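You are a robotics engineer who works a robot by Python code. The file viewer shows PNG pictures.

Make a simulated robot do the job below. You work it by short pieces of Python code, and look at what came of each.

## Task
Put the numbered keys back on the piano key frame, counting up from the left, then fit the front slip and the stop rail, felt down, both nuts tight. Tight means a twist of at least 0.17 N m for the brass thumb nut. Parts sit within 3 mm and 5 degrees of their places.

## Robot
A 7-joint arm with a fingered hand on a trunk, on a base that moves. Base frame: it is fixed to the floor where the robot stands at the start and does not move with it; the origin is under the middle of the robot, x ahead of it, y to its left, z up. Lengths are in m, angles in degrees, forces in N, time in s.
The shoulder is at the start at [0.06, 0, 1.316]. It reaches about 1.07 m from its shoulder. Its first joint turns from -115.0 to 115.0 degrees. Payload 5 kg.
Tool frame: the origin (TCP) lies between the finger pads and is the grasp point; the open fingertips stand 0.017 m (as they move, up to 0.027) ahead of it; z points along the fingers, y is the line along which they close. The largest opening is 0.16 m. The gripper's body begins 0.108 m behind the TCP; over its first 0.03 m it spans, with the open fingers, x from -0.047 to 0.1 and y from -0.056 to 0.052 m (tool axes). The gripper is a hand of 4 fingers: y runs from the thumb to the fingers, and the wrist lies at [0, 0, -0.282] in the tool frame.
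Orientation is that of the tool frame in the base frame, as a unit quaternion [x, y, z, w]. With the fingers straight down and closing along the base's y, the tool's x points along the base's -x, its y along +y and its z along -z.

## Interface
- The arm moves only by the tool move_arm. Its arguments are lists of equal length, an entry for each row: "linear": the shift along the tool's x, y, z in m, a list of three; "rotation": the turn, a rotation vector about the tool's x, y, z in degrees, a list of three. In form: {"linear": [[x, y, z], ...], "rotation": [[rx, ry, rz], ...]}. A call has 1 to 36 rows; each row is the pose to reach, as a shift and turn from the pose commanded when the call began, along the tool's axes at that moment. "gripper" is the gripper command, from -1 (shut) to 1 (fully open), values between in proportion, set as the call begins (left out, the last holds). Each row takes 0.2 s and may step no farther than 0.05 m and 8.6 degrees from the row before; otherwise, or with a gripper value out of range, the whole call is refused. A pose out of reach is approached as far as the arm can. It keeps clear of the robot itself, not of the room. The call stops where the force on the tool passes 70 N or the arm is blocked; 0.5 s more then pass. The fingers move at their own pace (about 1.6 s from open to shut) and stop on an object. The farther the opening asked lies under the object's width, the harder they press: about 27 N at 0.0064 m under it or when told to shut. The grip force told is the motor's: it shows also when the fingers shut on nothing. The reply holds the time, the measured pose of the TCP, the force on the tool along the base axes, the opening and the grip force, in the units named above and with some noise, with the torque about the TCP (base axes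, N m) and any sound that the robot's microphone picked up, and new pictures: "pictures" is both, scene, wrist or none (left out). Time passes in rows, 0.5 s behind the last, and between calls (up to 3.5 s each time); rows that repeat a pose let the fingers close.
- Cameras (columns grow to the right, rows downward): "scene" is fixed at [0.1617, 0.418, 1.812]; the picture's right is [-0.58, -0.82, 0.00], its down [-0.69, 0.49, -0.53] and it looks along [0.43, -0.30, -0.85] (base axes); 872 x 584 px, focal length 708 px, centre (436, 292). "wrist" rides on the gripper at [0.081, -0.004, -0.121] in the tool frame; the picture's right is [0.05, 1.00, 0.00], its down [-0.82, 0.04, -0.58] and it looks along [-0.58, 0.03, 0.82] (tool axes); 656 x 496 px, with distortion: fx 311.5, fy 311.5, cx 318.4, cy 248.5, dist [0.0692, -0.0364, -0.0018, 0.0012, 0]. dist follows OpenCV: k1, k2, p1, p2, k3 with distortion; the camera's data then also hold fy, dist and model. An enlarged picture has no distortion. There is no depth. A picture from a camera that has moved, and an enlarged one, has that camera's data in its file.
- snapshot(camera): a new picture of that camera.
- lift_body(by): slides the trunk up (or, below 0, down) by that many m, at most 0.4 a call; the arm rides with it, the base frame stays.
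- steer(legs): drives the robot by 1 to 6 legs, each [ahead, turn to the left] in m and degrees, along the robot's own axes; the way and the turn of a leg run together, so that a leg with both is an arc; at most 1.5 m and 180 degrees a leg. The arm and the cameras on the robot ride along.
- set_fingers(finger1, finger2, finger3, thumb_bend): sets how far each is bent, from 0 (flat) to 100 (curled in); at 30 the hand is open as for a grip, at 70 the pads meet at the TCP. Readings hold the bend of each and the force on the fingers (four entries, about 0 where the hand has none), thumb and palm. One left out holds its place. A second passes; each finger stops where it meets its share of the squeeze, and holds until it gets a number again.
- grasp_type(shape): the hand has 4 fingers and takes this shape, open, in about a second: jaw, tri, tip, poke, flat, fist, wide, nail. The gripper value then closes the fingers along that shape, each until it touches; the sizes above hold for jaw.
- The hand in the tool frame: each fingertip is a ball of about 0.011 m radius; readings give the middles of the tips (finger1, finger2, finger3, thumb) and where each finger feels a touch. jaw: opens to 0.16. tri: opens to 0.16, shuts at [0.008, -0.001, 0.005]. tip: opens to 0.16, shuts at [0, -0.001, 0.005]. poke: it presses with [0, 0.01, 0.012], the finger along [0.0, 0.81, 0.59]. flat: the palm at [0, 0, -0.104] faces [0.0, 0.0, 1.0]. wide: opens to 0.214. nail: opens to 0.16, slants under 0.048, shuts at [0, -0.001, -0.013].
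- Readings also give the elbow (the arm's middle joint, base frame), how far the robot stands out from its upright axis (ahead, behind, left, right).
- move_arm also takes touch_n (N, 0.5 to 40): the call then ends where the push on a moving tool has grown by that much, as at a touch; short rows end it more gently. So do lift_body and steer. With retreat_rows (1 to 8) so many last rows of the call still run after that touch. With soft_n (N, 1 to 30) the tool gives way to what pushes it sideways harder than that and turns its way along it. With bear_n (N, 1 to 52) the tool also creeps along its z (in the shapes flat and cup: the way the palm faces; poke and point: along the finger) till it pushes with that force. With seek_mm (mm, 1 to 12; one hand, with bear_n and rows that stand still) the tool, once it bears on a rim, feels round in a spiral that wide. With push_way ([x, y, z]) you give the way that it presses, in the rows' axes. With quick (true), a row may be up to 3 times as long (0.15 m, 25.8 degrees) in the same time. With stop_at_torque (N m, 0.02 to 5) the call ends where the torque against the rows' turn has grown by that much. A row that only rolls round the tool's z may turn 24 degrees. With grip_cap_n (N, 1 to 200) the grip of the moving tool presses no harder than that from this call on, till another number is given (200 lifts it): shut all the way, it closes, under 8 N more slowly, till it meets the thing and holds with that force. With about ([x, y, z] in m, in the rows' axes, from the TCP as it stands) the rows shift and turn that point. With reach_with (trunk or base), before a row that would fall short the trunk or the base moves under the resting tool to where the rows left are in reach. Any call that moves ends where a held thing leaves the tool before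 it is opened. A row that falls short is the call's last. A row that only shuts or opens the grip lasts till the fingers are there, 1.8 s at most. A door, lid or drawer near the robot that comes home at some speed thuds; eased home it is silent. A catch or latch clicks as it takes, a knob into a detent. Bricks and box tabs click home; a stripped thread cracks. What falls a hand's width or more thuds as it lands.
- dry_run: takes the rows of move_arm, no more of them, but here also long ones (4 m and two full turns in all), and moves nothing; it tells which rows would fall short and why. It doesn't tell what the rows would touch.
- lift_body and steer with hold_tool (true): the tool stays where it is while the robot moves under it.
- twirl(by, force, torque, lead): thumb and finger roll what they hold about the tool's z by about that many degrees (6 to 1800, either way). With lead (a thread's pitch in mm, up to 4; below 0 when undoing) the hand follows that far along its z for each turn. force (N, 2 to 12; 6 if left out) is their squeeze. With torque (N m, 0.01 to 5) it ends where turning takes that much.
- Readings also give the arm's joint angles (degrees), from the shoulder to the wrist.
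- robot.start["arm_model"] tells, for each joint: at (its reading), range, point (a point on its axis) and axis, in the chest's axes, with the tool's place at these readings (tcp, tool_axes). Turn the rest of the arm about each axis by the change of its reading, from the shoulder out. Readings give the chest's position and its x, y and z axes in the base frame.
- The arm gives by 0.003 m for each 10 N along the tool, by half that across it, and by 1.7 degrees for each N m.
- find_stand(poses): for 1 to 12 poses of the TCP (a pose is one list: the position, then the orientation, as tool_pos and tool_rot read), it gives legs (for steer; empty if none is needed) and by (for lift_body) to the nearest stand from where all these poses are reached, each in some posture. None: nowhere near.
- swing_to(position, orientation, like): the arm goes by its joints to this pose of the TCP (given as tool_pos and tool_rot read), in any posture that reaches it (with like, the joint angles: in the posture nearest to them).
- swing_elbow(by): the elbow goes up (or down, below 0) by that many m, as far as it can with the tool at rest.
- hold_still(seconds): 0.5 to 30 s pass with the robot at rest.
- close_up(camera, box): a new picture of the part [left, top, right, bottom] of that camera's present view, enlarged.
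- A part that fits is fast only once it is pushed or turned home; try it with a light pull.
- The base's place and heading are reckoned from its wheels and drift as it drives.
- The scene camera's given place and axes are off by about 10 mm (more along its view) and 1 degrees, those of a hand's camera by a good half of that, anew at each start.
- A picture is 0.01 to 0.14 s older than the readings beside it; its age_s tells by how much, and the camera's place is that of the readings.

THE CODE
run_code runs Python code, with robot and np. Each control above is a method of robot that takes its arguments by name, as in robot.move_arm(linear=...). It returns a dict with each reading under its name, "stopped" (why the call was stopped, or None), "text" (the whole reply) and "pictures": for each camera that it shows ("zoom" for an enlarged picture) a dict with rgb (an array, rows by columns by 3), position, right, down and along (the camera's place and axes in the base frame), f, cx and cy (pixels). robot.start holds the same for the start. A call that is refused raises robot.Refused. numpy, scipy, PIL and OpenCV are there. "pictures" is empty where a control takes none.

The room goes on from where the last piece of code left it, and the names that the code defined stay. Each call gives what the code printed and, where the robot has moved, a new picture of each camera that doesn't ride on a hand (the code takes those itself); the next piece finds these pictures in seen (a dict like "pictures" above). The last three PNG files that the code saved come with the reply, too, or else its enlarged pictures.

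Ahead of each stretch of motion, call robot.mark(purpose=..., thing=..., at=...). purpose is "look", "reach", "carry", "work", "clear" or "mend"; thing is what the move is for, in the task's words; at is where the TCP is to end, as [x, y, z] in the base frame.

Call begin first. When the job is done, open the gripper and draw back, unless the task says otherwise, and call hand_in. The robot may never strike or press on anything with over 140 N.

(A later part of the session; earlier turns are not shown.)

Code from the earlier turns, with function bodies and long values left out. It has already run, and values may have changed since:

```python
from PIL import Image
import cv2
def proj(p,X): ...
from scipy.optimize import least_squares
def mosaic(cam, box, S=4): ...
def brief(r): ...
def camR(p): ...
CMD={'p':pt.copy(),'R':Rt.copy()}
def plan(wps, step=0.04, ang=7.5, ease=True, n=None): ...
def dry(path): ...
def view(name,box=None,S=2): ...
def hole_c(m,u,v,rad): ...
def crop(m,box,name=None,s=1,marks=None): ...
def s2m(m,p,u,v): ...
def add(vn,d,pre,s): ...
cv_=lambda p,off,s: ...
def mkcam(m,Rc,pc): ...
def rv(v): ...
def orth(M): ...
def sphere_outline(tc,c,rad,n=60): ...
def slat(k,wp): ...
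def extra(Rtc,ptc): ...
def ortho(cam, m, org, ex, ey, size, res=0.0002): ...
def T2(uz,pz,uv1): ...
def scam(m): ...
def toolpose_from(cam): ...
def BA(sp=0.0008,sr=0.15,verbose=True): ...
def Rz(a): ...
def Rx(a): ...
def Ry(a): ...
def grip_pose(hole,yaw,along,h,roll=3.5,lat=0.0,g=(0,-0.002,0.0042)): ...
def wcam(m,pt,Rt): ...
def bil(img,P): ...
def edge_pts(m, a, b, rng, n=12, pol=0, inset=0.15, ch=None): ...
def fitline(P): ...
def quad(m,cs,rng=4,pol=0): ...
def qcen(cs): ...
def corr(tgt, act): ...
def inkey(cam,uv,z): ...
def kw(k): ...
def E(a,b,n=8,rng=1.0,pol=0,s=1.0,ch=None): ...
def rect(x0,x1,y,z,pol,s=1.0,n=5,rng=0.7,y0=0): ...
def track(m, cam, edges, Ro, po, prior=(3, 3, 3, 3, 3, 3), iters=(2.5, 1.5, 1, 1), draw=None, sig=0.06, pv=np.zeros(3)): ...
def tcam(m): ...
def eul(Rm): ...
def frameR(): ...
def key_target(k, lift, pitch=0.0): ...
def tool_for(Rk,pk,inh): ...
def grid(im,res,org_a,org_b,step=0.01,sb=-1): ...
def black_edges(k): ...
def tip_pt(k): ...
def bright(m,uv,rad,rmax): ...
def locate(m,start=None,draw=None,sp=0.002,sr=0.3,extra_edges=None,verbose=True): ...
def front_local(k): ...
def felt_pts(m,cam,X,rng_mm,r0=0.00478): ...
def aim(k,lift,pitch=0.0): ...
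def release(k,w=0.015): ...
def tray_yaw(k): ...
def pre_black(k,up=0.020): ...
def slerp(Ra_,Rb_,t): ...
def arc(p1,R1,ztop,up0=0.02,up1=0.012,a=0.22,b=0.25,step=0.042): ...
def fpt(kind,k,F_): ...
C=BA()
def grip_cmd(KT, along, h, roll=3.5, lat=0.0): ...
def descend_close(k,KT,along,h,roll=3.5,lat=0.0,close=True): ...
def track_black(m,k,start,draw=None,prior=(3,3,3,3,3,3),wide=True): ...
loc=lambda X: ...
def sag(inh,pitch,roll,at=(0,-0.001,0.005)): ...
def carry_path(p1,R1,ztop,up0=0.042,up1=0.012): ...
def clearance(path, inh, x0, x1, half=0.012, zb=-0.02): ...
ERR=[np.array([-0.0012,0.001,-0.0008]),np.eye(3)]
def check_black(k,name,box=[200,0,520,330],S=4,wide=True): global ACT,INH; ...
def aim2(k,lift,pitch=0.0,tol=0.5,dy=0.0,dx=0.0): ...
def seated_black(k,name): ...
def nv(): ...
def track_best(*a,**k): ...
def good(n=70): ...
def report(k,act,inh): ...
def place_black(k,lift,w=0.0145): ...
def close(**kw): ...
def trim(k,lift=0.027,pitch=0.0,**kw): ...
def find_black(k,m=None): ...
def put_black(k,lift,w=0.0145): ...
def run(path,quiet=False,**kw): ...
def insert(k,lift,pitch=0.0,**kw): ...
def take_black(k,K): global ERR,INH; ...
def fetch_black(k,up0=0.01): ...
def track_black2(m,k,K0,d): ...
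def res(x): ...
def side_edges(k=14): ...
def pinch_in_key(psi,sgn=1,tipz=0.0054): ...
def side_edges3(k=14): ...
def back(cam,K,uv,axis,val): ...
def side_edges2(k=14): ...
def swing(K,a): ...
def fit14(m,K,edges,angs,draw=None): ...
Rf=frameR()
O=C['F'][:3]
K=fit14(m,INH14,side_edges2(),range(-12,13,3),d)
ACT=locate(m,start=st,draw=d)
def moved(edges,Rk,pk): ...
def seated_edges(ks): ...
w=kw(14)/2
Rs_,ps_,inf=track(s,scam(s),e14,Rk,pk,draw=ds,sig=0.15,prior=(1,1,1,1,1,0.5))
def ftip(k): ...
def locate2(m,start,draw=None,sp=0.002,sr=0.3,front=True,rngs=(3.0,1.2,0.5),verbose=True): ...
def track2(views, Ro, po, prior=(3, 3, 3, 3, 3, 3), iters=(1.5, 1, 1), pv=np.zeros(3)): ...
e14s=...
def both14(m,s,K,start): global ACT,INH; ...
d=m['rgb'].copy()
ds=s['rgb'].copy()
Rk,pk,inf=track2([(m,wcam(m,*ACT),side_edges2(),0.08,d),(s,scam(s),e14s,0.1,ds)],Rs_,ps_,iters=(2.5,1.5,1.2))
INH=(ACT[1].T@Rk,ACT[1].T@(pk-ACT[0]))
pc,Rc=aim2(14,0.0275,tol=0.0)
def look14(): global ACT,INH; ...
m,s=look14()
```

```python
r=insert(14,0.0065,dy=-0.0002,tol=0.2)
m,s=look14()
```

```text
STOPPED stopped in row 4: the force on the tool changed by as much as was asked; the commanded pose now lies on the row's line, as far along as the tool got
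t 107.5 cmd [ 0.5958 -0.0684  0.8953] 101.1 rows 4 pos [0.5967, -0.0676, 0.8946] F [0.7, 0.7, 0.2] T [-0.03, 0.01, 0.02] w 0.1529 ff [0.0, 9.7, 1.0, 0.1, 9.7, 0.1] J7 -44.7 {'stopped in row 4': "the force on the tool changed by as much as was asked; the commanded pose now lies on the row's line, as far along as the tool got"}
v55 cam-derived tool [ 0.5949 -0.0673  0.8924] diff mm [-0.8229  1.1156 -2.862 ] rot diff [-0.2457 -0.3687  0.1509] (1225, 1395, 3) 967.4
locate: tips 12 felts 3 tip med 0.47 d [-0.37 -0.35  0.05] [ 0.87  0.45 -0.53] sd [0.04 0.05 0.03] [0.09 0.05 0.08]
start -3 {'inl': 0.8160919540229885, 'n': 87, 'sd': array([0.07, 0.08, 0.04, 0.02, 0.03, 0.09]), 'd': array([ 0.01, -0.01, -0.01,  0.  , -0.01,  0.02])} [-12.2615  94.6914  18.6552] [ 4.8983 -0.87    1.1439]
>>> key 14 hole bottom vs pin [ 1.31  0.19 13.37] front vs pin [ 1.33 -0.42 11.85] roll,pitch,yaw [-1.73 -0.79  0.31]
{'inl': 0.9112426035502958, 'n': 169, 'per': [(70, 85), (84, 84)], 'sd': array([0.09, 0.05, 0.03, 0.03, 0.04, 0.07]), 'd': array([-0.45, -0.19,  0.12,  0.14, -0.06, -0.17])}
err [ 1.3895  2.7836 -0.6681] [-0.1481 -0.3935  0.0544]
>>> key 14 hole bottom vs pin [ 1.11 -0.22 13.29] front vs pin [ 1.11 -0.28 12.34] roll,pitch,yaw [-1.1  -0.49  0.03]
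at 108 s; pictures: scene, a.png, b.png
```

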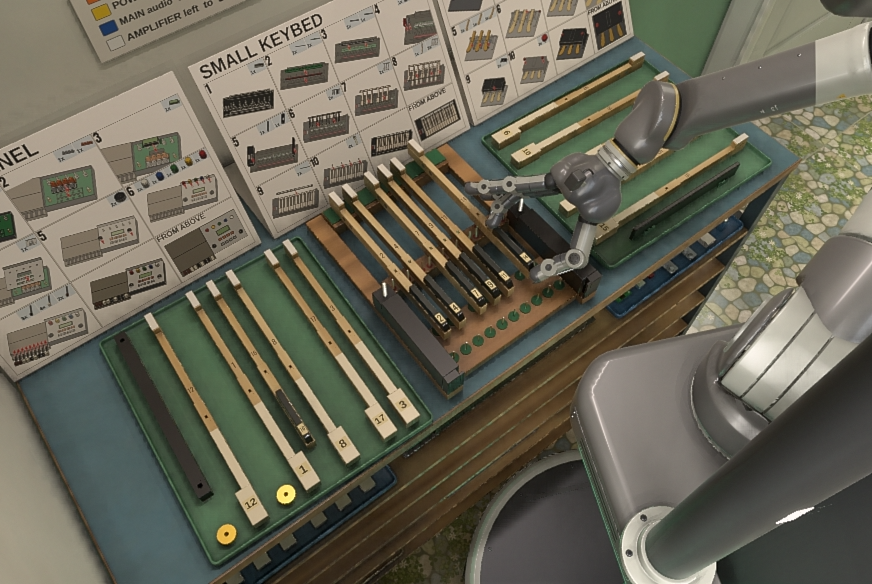

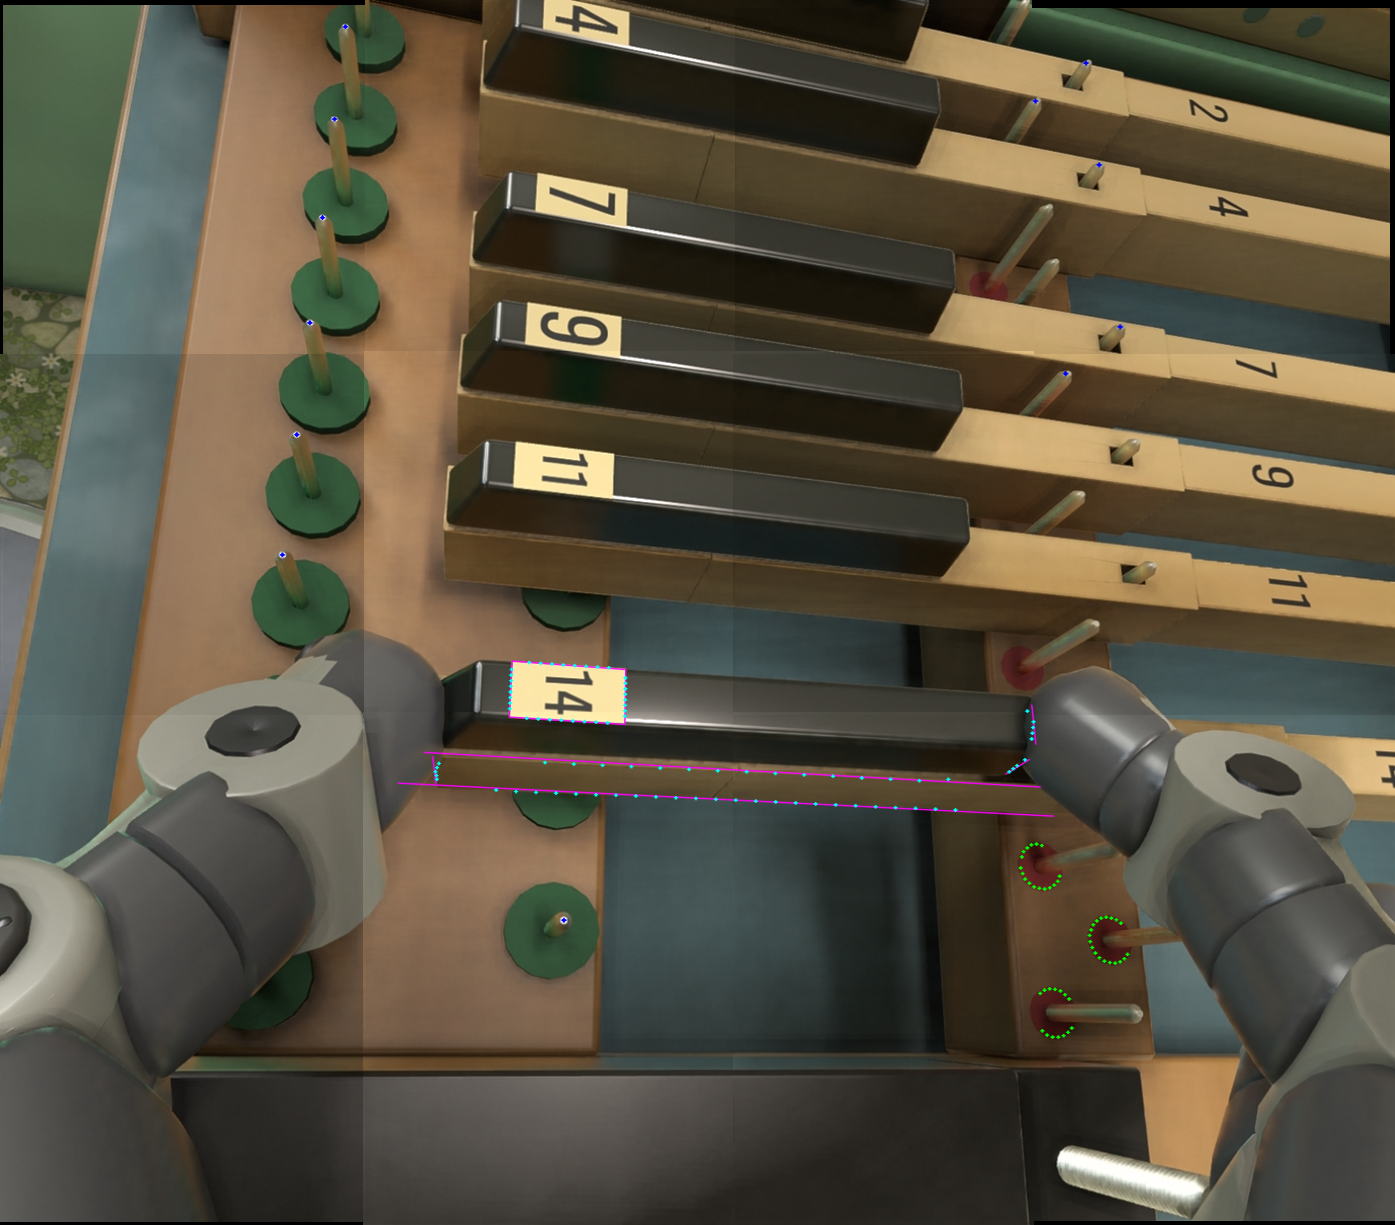

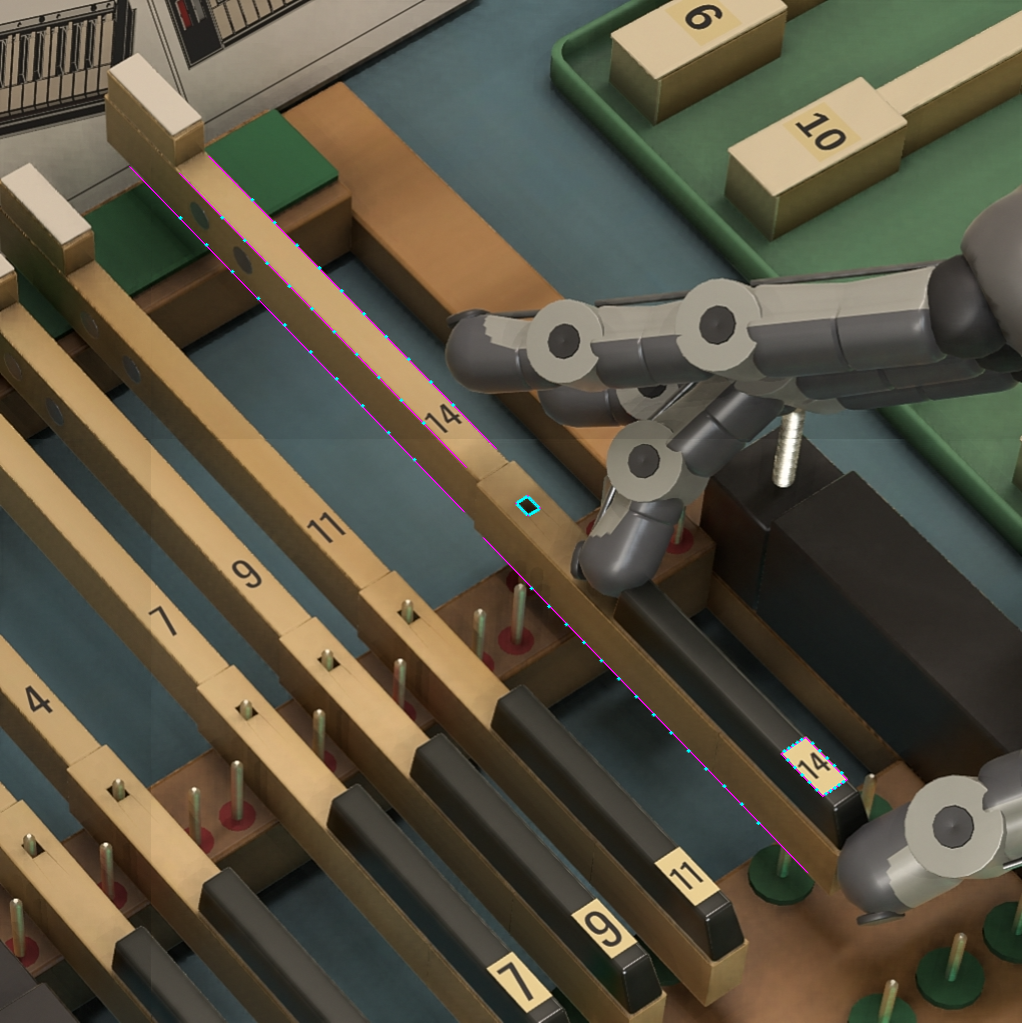

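```python
brief(r)
piv=O+Rf@np.array([-0.014,slat(14,0.0236),0.019]);dR=Rf@Ry(-3.3)@Rx(-0.3)@Rf.T
pc=piv+dR@(CMD['p']-piv)+Rf@np.array([-0.0006,0.0001,0]);Rc=dR@CMD['R']
report(14,(pc+ERR[0],ERR[1]@Rc),INH)
r=run([(CMD['p']+(pc-CMD['p'])*0.5,slerp(CMD['R'],Rc,0.5)),(pc,Rc)],touch_n=5)
m,s=look14()
```

```text
t 107.5 stop stopped in row 4: the force on the tool changed by as much as was asked; the commanded pose now lies on the row's line, as far along as the tool got pos [0.5967, -0.0676, 0.8946] rot [0.609, 0.668, 0.346, -0.251] F [0.7, 0.7, 0.2] T [-0.03, 0.01, 0.02] w 0.1529 gf 10.1
  J [57.3, 65.1, 55.0, 120.7, -20.0, 46.5, -44.7] chest [0.144, -0.0275, 1.1867] ff [0.0, 9.7, 1.0, 0.1, 9.7, 0.1] tips [[0.0303, 0.1179, -0.008], [-0.0008, 0.0614, 0.0071], [-0.0293, 0.1149, -0.0064], [-0.0003, -0.0462, 0.0039]] {'touch': [None, [-0.0001, 0.0548, 0.0056], [-0.0366, 0.0729, -0.047], [-0.0005, -0.037, 0.0048]], "joints allow a turn about the tool's z of": [340.0, -160.0], 'stopped in row 4': "the force on the tool changed by as much as was asked; the commanded pose now lies on the row's line, as far along as the tool got"}
>>> key 14 hole bottom vs pin [ 0.75 -0.14 14.91] front vs pin [ 0.99 -0.21  7.61] roll,pitch,yaw [-1.4  -3.79  0.04]
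t 108.3 cmd [ 0.594  -0.0682  0.8913] 104.75 rows 2 pos [0.5958, -0.0664, 0.8899] F [2.8, 0.4, 1.5] T [-0.15, -0.12, 0.08] w 0.1542 ff [0.1, 9.6, 3.3, 0.0, 9.7, 0.0] J7 -46.6 {}
v56 cam-derived tool [ 0.5946 -0.0663  0.8894] diff mm [ 0.6006  1.8891 -1.9646] rot diff [ 0.1637 -0.008   0.2014] (1225, 1395, 3) 967.4
locate: tips 17 felts 3 tip med 1.16 d [0.52 0.37 0.08] [-0.09  0.73 -0.02] sd [0.04 0.06 0.03] [0.11 0.05 0.09]
start 0 {'inl': 0.8414634146341463, 'n': 82, 'sd': array([0.08, 0.11, 0.05, 0.03, 0.05, 0.12]), 'd': array([ 0.01,  0.05,  0.01, -0.01, -0.  , -0.  ])} [-13.6289  94.1088  19.2166] [3.0224 0.4323 1.2896]
>>> key 14 hole bottom vs pin [ 0.01  0.24 12.92] front vs pin [ 0.11 -0.46  8.24] roll,pitch,yaw [-3.38 -2.43  0.37]
{'inl': 0.9112426035502958, 'n': 169, 'per': [(70, 85), (84, 84)], 'sd': array([0.1 , 0.05, 0.03, 0.03, 0.04, 0.08]), 'd': array([-0.4 , -0.01,  0.01, -0.32,  0.38,  0.75])}
err [ 1.2984  3.5137 -0.6855] [ 0.3749 -0.0281  0.1324]
>>> key 14 hole bottom vs pin [ 0.45 -0.52 13.97] front vs pin [ 0.63 -0.01  7.73] roll,pitch,yaw [-2.76 -3.24 -0.26]
at 108 s; pictures: scene, a.png, b.png
```

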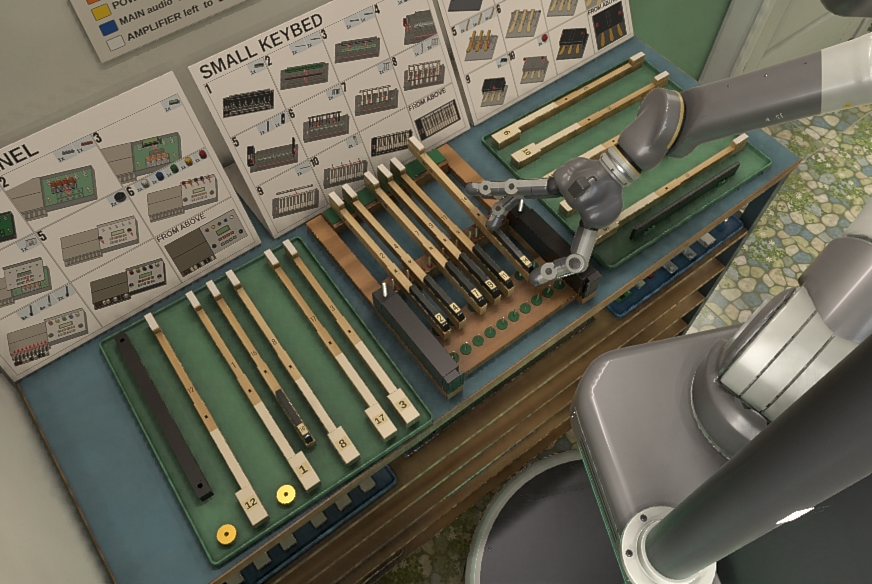

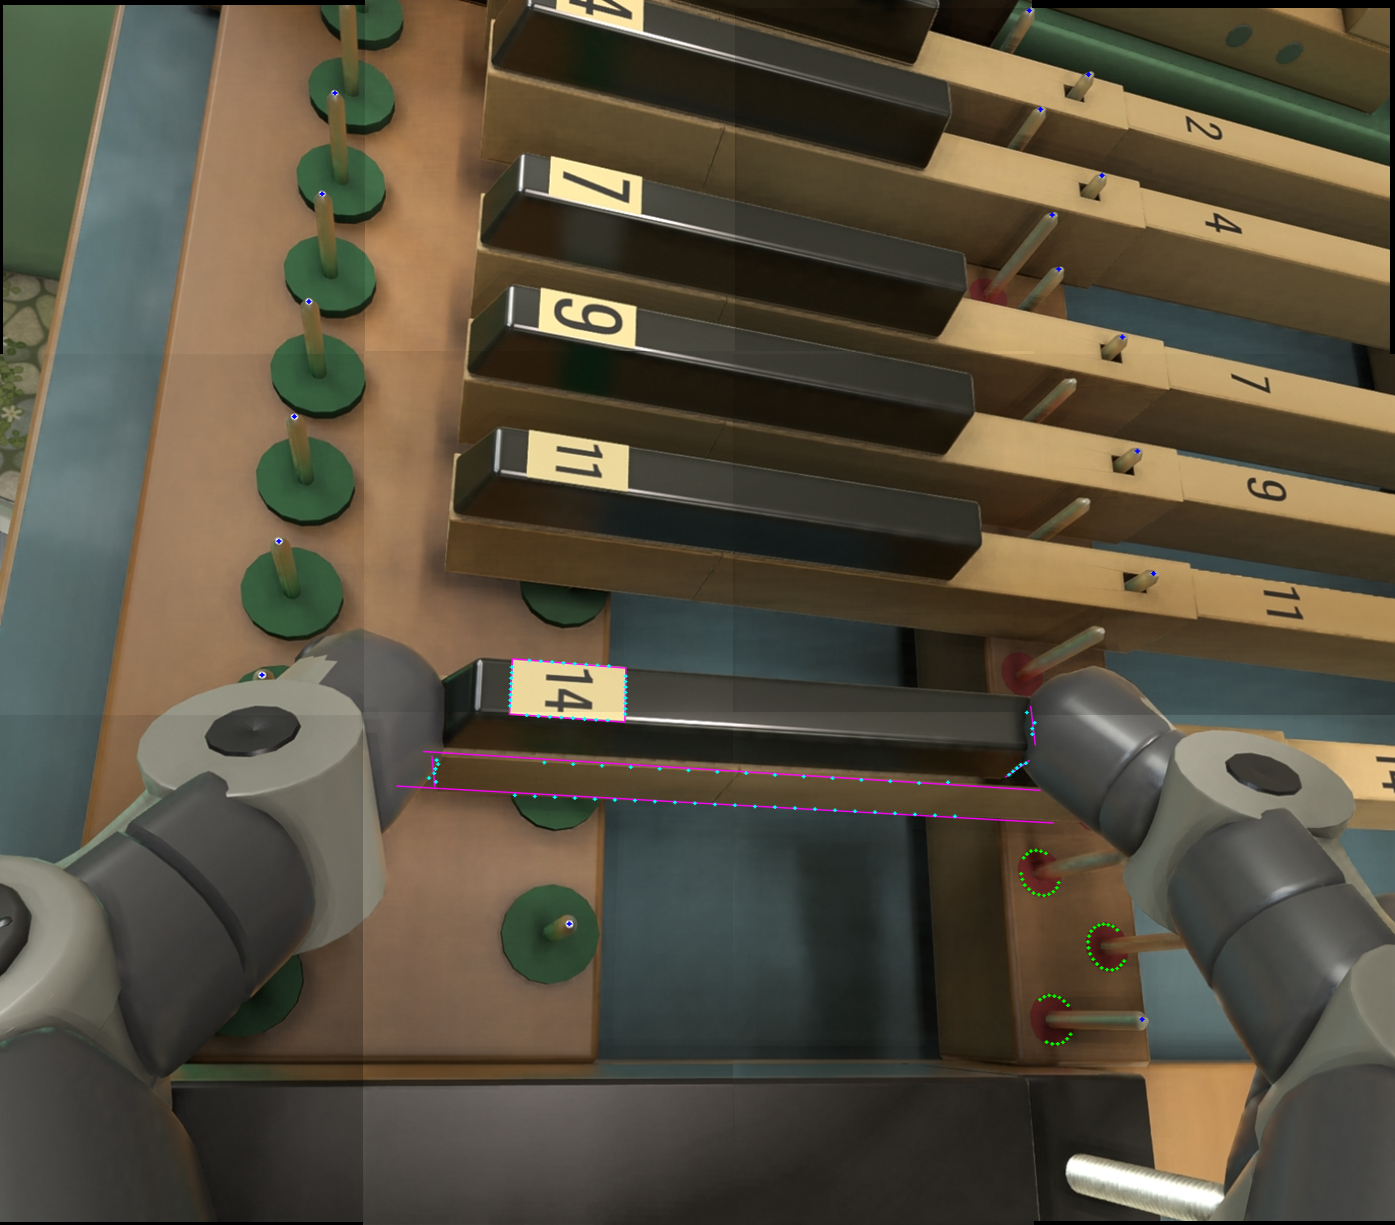

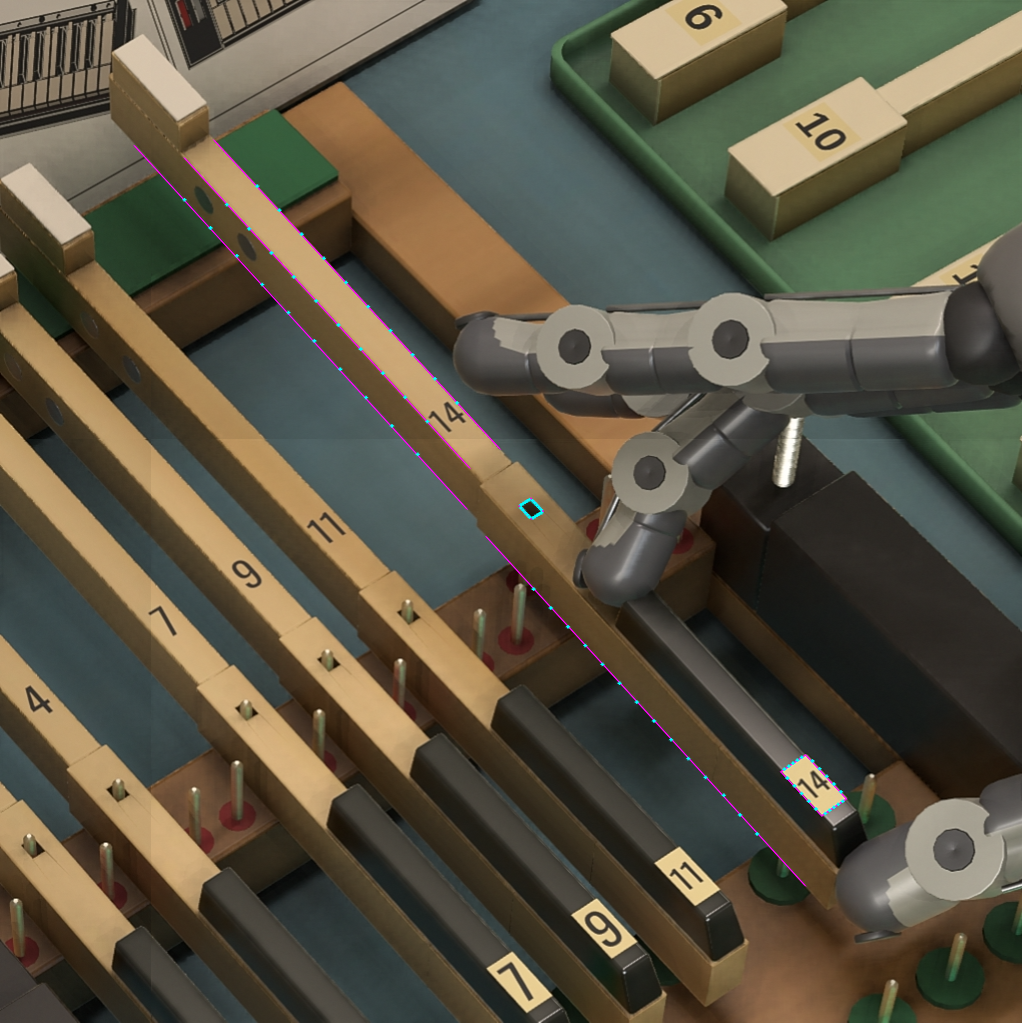

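```python
print({k:v for k,v in r.items() if k not in('pictures','text')})
```

```text
{'stopped': None, 'time_s': 108.3, 'tool_pos': [0.5958, -0.0664, 0.8899], 'tool_rot': [0.599, 0.674, 0.364, -0.235], 'contact_force': [2.8, 0.4, 1.5], 'wrist_torque': [-0.15, -0.12, 0.08], 'grip_width': 0.1542, 'gripper_force': 11.1, 'shape': 'fingers', 'bend': [6.0, 44.0, 6.0, 53.0], 'finger forces': [0.1, 9.6, 3.3, 0.0, 9.7, 0.0], 'fingertips': [[0.0298, 0.1191, -0.0084], [-0.0008, 0.0614, 0.0071], [-0.0301, 0.1179, -0.009], [-0.0003, -0.0462, 0.0039]], 'touch': [None, [0.0005, 0.055, 0.006], [-0.0374, 0.0749, -0.0484], [-0.0007, -0.0367, 0.0048]], 'joint angles': [59.0, 66.4, 55.3, 121.9, -20.3, 44.2, -46.6], 'elbow': [0.286, -0.4064, 1.32], "joints allow a turn about the tool's z of": [350.0, -160.0], 'trunk travel left (down, up)': [-0.796, 0.194], 'robot x, y, heading': [0.1428, -0.0255, -22.8], 'stands out': [0.57, 0.302, 0.345, 0.385], 'chest position': [0.1439, -0.0275, 1.1868], 'chest axes': [[0.9238, -0.3829, -0.0002], [0.3829, 0.9238, 0.0002], [0.0001, -0.0003, 1.0]]}
at 108 s; pictures: none, as the robot has not moved
```

```python
robot.mark(purpose='clear',thing='key 14',at=[float(x) for x in CMD['p']+[0,0,0.05]])
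r=robot.set_fingers(finger2=42,thumb_bend=51);brief(r)
s=mosaic('scene',[390,130,560,300],S=6);ds=s['rgb'].copy()
Rk,pk,inf=track2([(s,scam(s),e14s,0.1,ds)],*key_target(14,0),prior=(1,0.5,1,1,1,0.3),iters=(2.5,1.5,1));print(inf)
report(14,(np.zeros(3),np.eye(3)),(Rk,pk));Image.fromarray(ds).save('b.png')
m=view(nv(),[100,0,560,400],S=3);Image.fromarray(m['rgb']).save('a.png')
```

```text
t 109.5 stop None pos [0.5956, -0.0664, 0.8899] rot [0.598, 0.674, 0.365, -0.234] F [1.9, -0.3, 2.0] T [-0.18, -0.15, 0.09] w 0.1586 gf 1.8
  J [59.1, 66.4, 55.4, 121.9, -20.4, 44.1, -46.7] chest [0.1439, -0.0273, 1.1868] ff [0.0, 0.0, 3.1, 0.0, 0.1, 0.0] tips [[0.0298, 0.1191, -0.0084], [0.0003, 0.0664, 0.0057], [-0.0301, 0.1179, -0.009], [0.0001, -0.0517, 0.0047]] {'mean force': [2.06, -0.48, 2.52], 'touch': [None, None, [-0.037, 0.0749, -0.0471], None]}
{'inl': 0.975, 'n': 80, 'per': [(78, 80)], 'sd': array([0.22, 0.08, 0.05, 0.17, 0.16, 0.3 ]), 'd': array([ 0.52,  1.1 , -0.77,  0.08, -0.49,  0.04])}
>>> key 14 hole bottom vs pin [-0.3  -0.3   0.04] front vs pin [-0.27  1.17  2.16] roll,pitch,yaw [ 0.51  1.1  -0.76]
v57 cam-derived tool [ 0.5945 -0.0655  0.8899] diff mm [ 0.4154  2.6862 -1.3917] rot diff [ 0.1146 -0.2023  0.405 ] (1225, 1395, 3) 967.4
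at 109 s; pictures: scene, b.png, a.png
```

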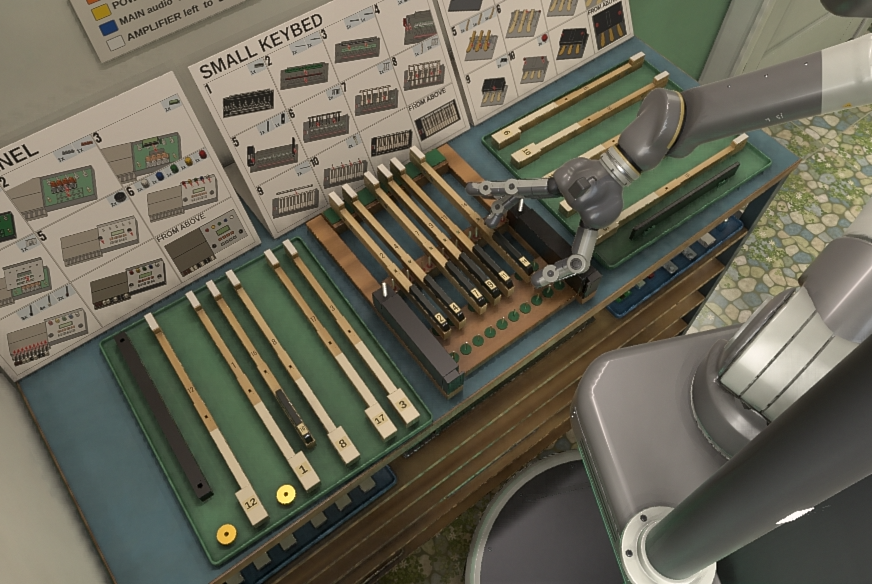

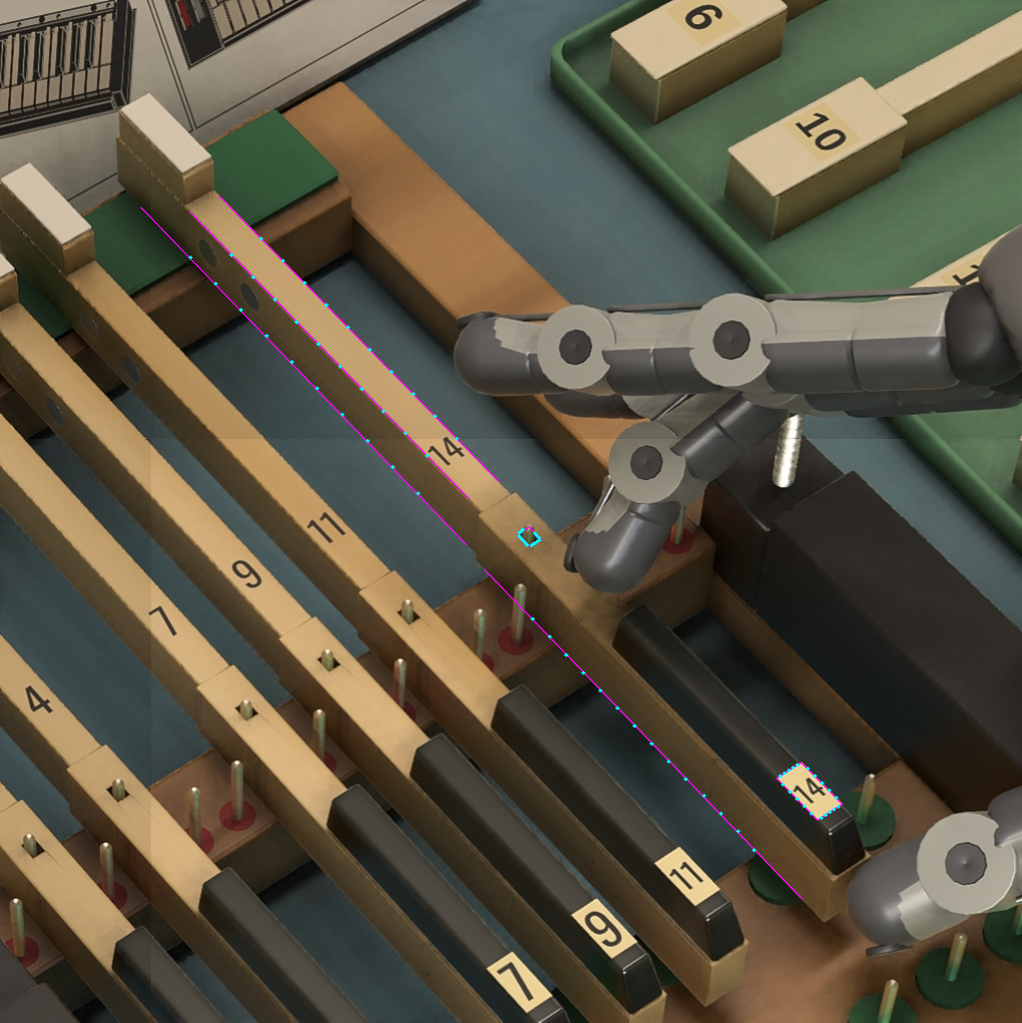

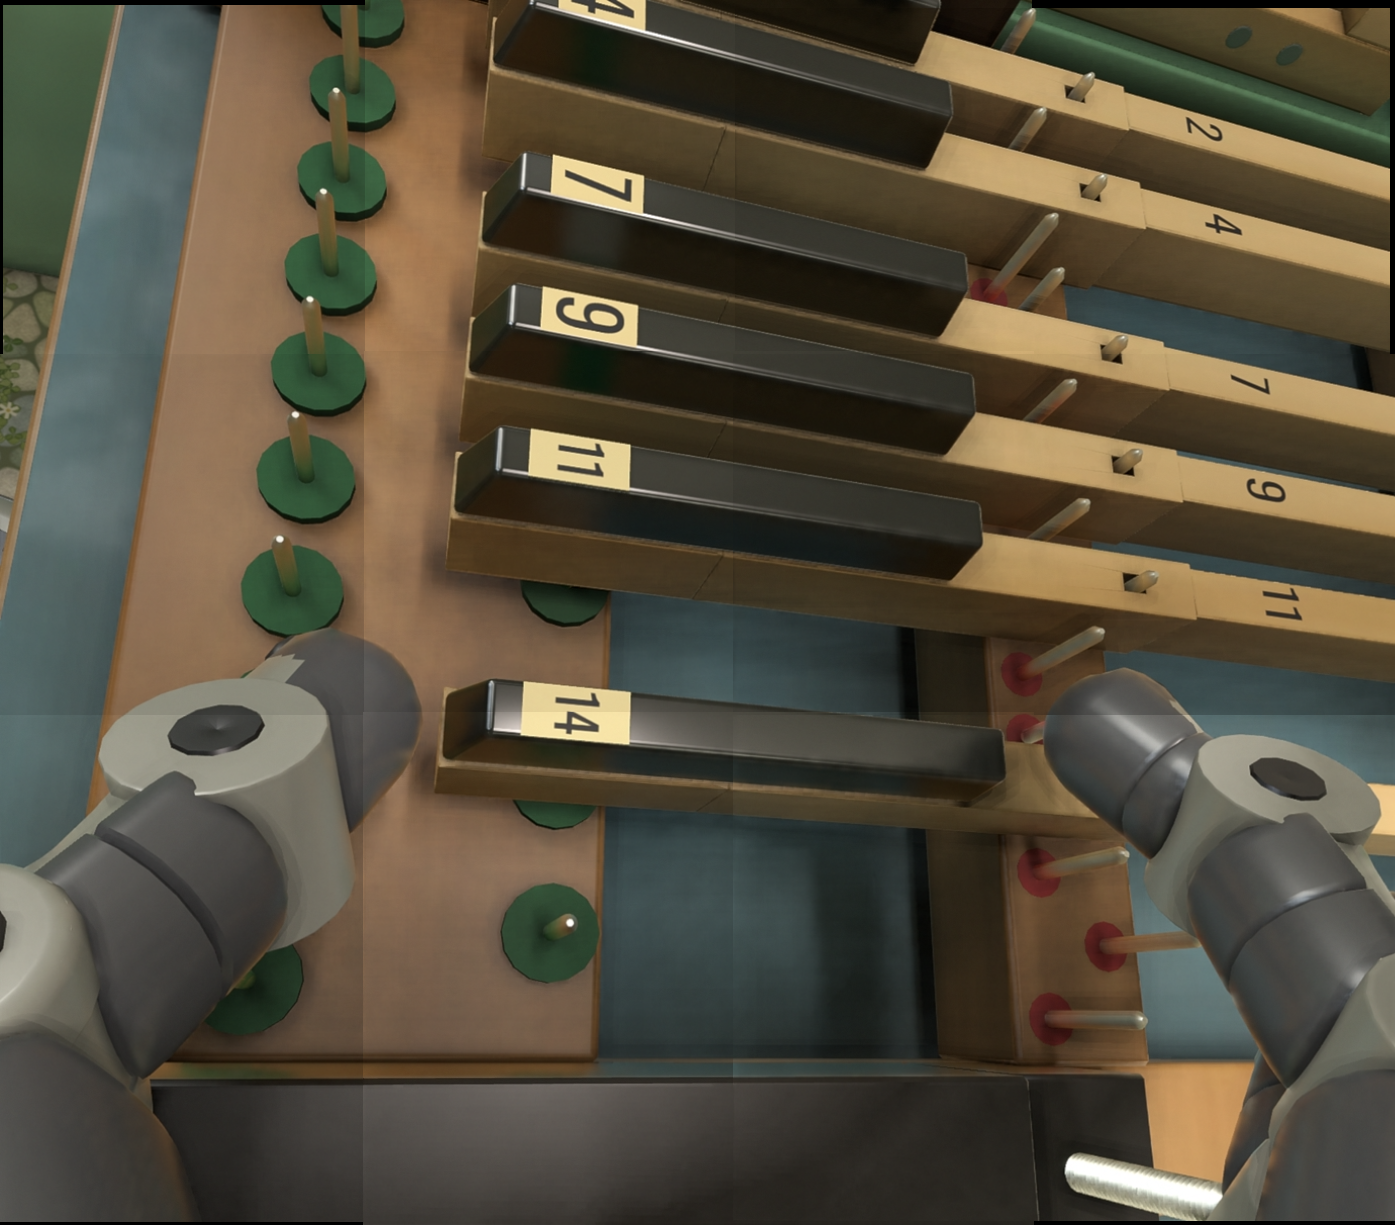

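```python
d=m['rgb'].copy();ds=s['rgb'].copy()
ACT=locate2(m,(CMD['p']+ERR[0],ERR[1]@CMD['R']),draw=d)
best=None
for lf,pt_ in((0,0),(0.002,-0.7),(0.0035,-1.1),(0.005,-1.6)):
    Rk,pk,inf=track2([(m,wcam(m,*ACT),side_edges2(),0.1,None),(s,scam(s),e14s,0.1,None)],*key_target(14,lf,pt_),iters=(2.5,1.5,1.2));print(inf)
    report(14,(np.zeros(3),np.eye(3)),(Rk,pk))
Image.fromarray(cv2.resize(s['rgb'][480:720,300:600],None,fx=4,fy=4,interpolation=cv2.INTER_CUBIC)).save('a.png')
```

```text
locate: tips 14 felts 3 tip med 0.77 d [-0.1  -0.18  0.07] [-0.11 -0.18  0.09] sd [0.04 0.05 0.03] [0.1  0.06 0.09]
{'inl': 0.8855421686746988, 'n': 166, 'per': [(84, 86), (63, 80)], 'sd': array([0.08, 0.05, 0.03, 0.03, 0.05, 0.09]), 'd': array([-0.16,  0.56, -0.43,  0.87, -0.71, -0.32])}
>>> key 14 hole bottom vs pin [ 0.67 -0.76 -0.32] front vs pin [0.68 0.07 0.76] roll,pitch,yaw [-0.16  0.56 -0.43]
{'inl': 0.8855421686746988, 'n': 166, 'per': [(84, 86), (63, 80)], 'sd': array([0.08, 0.05, 0.03, 0.03, 0.05, 0.09]), 'd': array([-0.16, -0.14, -0.43,  0.65, -0.71, -2.31])}
>>> key 14 hole bottom vs pin [ 0.67 -0.76 -0.32] front vs pin [0.68 0.07 0.76] roll,pitch,yaw [-0.16  0.56 -0.43]
{'inl': 0.9130434782608695, 'n': 161, 'per': [(84, 86), (63, 75)], 'sd': array([0.08, 0.05, 0.03, 0.03, 0.05, 0.09]), 'd': array([-0.2 , -0.59, -0.41,  0.56, -0.66, -3.72])}
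>>> key 14 hole bottom vs pin [ 0.7  -0.73 -0.23] front vs pin [0.71 0.05 0.75] roll,pitch,yaw [-0.2   0.51 -0.41]
{'inl': 0.8776978417266187, 'n': 139, 'per': [(69, 78), (53, 61)], 'sd': array([0.15, 0.06, 0.03, 0.03, 0.06, 0.1 ]), 'd': array([-1.66, -1.14, -0.54,  0.47, -0.33, -5.11])}
>>> key 14 hole bottom vs pin [ 0.73 -0.91 -0.12] front vs pin [0.73 0.09 0.74] roll,pitch,yaw [-1.67  0.45 -0.52]
at 109 s; pictures: a.png
```

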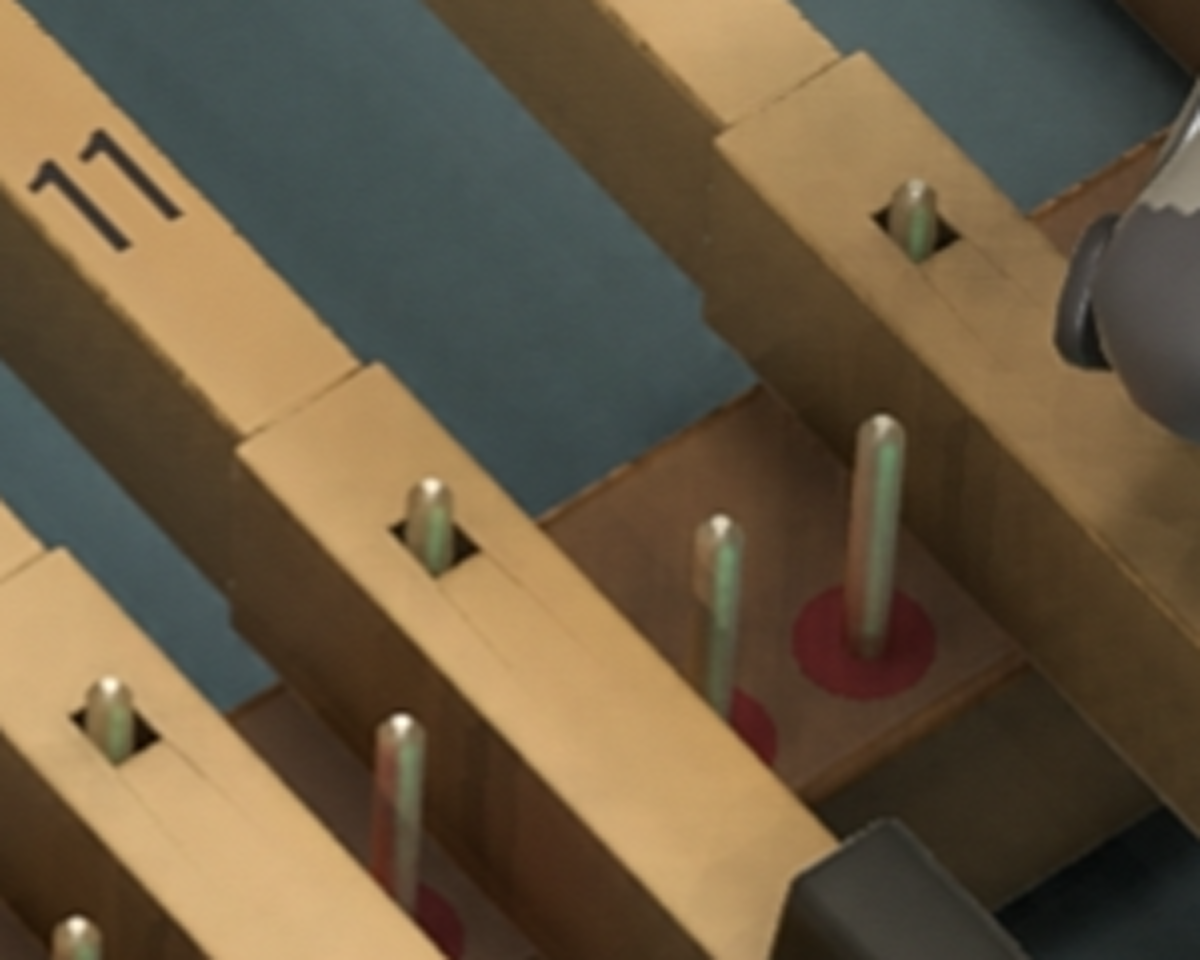

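```python
def endpinch(Rk,pk,psi=0.0,fz=0.0098,up=0.0):
    # tool pose for the pinch along the key: finger behind the black top, thumb on the front face
    bb=np.array([-0.0340,0,fz]);bf=np.array([-0.1431,0,-0.0058])
    y=(bb-bf)/np.linalg.norm(bb-bf);dn=np.array([0,0,-1.]);dn-=y*(dn@y);dn/=np.linalg.norm(dn)
    z=np.cos(np.radians(psi))*dn+np.sin(np.radians(psi))*np.array([0,1.,0]);x=np.cross(y,z)
    Rm=np.c_[x,y,z]@Rx(-0.9);p=(bb+bf)/2-Rm@[0,0.0073,0.0052]
    return pk+Rk@p+[0,0,up],Rk@Rm
p1,R1=endpinch(Rz(tray_yaw(16)),C['X'][('hole',16)],up=0.024);p1=p1-[0,0.003,-0.001]
p0,R0=CMD['p'].copy(),CMD['R'].copy();dd=p1-p0;dd[2]=0
wp=[(p0+[0.002,0.002,0.032],R0)]
for t,rt,z in ((0.14,0.15,0.948),(0.45,0.55,0.958),(0.8,0.95,0.935)):
    q=p0+dd*t;q[2]=z;wp.append((q,slerp(R0,R1,rt)))
wp+=[(p1+[0,0,0.012],R1),(p1,R1)]
path=plan(wp,step=0.042);dry(path);print(p1,R1)
for p,Rm in path: print(loc(p),loc(p+Rm@[0,-0.052,0.004])[2],loc(p+Rm@[-0.03,0.118,-0.009])[2])
```

```text
13 every row is in reach
fingertips at the last pose, as now bent (base frame): [[0.689, 0.379, 0.904], [0.64, 0.349, 0.881], [0.688, 0.319, 0.903], [0.522, 0.35, 0.864]]
[0.5718 0.3488 0.8762] [[ 0.0073  0.9876  0.1571]
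 [ 1.     -0.0072 -0.0012]
 [ 0.      0.1571 -0.9876]]
[-83.2 -74.3  61.2] 47.8 68.9
[-84.5 -50.2  84.6] 71.3 93.6
[-86.9  -5.4  94.5] 81.2 105.3
[-88.1  35.6  99.1] 86.0 112.3
[-88.9  77.6 102. ] 89.0 117.7
[-89.8 119.2 102.8] 89.9 121.0
[-90.8 160.9  99.7] 87.0 120.3
[-91.8 202.6  93. ] 80.5 116.0
[-92.8 243.   83.9] 71.6 109.3
[-93.8 285.1  72.2] 60.0 98.8
[-94.9 329.1  52.3] 40.1 79.4
[-95.2 342.2  33.3] 21.2 60.8
[-95.2 342.2  21. ] 8.9 48.4
at 109 s; pictures: scene
```

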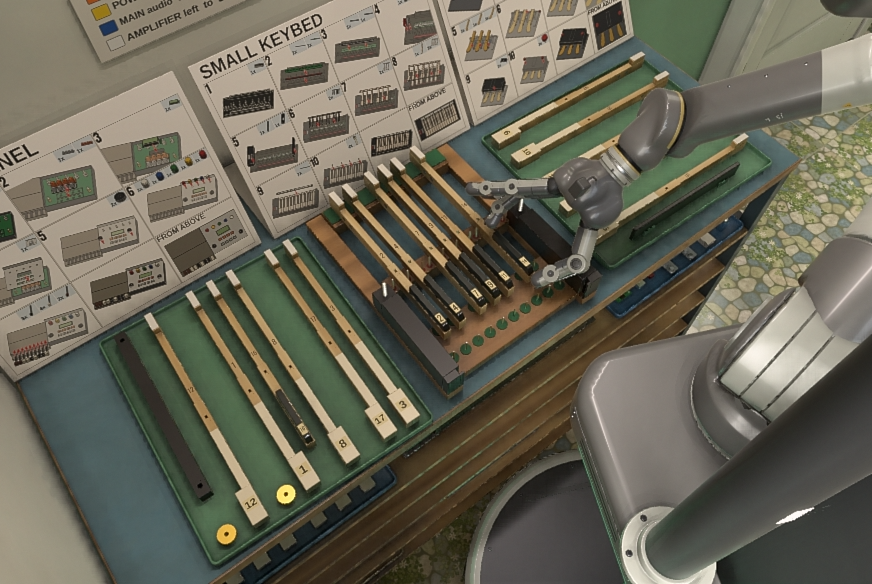

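```python
def scene_box(X,pad=8):
    U=np.array([proj(SC,x) for x in X]);a=U.min(0)-pad;b=U.max(0)+pad
    return [max(0,a[0]),max(0,a[1]),min(872,b[0]),min(584,b[1])]
SC=scam(robot.snapshot(camera='scene')['pictures']['scene'])
def black_scene_edges(k):
    w=kw(k)/2
    return rect(2.58,-2.61,2.02,0,-1,rng=0.6)+rect(-107.0,-123.15,4.14,12.23,0,1.5,rng=0.8)+[E((10,w,-20),(-125,w,-20),14,1.0,0,1.5),E((175,5.15,-20),(20,5.15,-20),10,1.0,0,2),E((150,-5.15,0),(20,-5.15,0),10,1.0,0,2),E((150,5.15,0),(20,5.15,0),10,0.7,0,2)]
Rk,pk=Rz(tray_yaw(16)),C['X'][('hole',16)]
s=mosaic('scene',scene_box([pk+Rk@[-0.14,0,-0.02],pk+Rk@[0.19,0,0.013]]),S=6);ds=s['rgb'].copy()
Rk,pk,inf=track2([(s,scam(s),black_scene_edges(16),0.1,ds)],Rk,pk,prior=(0.05,0.05,1,2,2,0.05),iters=(2.5,1.5,1));print(inf,pk,eul(Rk))
K16=(Rk,pk);Image.fromarray(ds).save('b.png')
robot.mark(purpose='reach',thing='key 16',at=[float(x) for x in p1-[0,0,0.024]])
r=run(path);brief(r)
m=view(nv(),[100,0,656,400],S=3);Image.fromarray(m['rgb']).save('a.png')
```

```text
{'inl': 0.9594594594594594, 'n': 74, 'per': [(71, 74)], 'sd': array([0.08, 0.06, 0.02, 0.05, 0.02, 0.05]), 'd': array([-0.06,  1.13,  0.12, -0.02, -0.03, -0.  ])} [0.6683 0.3511 0.8452] [-0.0543  1.13   -0.2988]
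t 113.0 cmd [0.5718 0.3488 0.8762] 89.58 rows 13 pos [0.5731, 0.3495, 0.8763] F [0.4, 0.4, -0.7] T [0.02, 0.02, -0.02] w 0.1661 ff [0.0, 0.0, 0.0, 0.0, 0.0, 0.1] J7 78.0 {}
t 113.0 stop None pos [0.5731, 0.3495, 0.8763] rot [0.707, 0.703, 0.056, 0.056] F [0.4, 0.4, -0.7] T [0.02, 0.02, -0.02] w 0.1661 gf 0.2
  J [-50.4, 42.4, 28.1, 108.8, -58.0, 41.2, 78.0] chest [0.1443, -0.0267, 1.1868] ff [0.0, 0.0, 0.0, 0.0, 0.0, 0.1] tips [[0.0297, 0.126, -0.0159], [0.0003, 0.0664, 0.0057], [-0.0297, 0.1265, -0.0164], [0.0003, -0.0512, 0.0041]] {"joints allow a turn about the tool's z of": [160.0, -250.0]}
v58 cam-derived tool [0.5704 0.3491 0.8745] diff mm [-1.3998  0.2796 -1.6593] rot diff [-0.0269 -0.0899  0.065 ] (1223, 1690, 3) 964.9
at 113 s; pictures: scene, b.png, a.png
```

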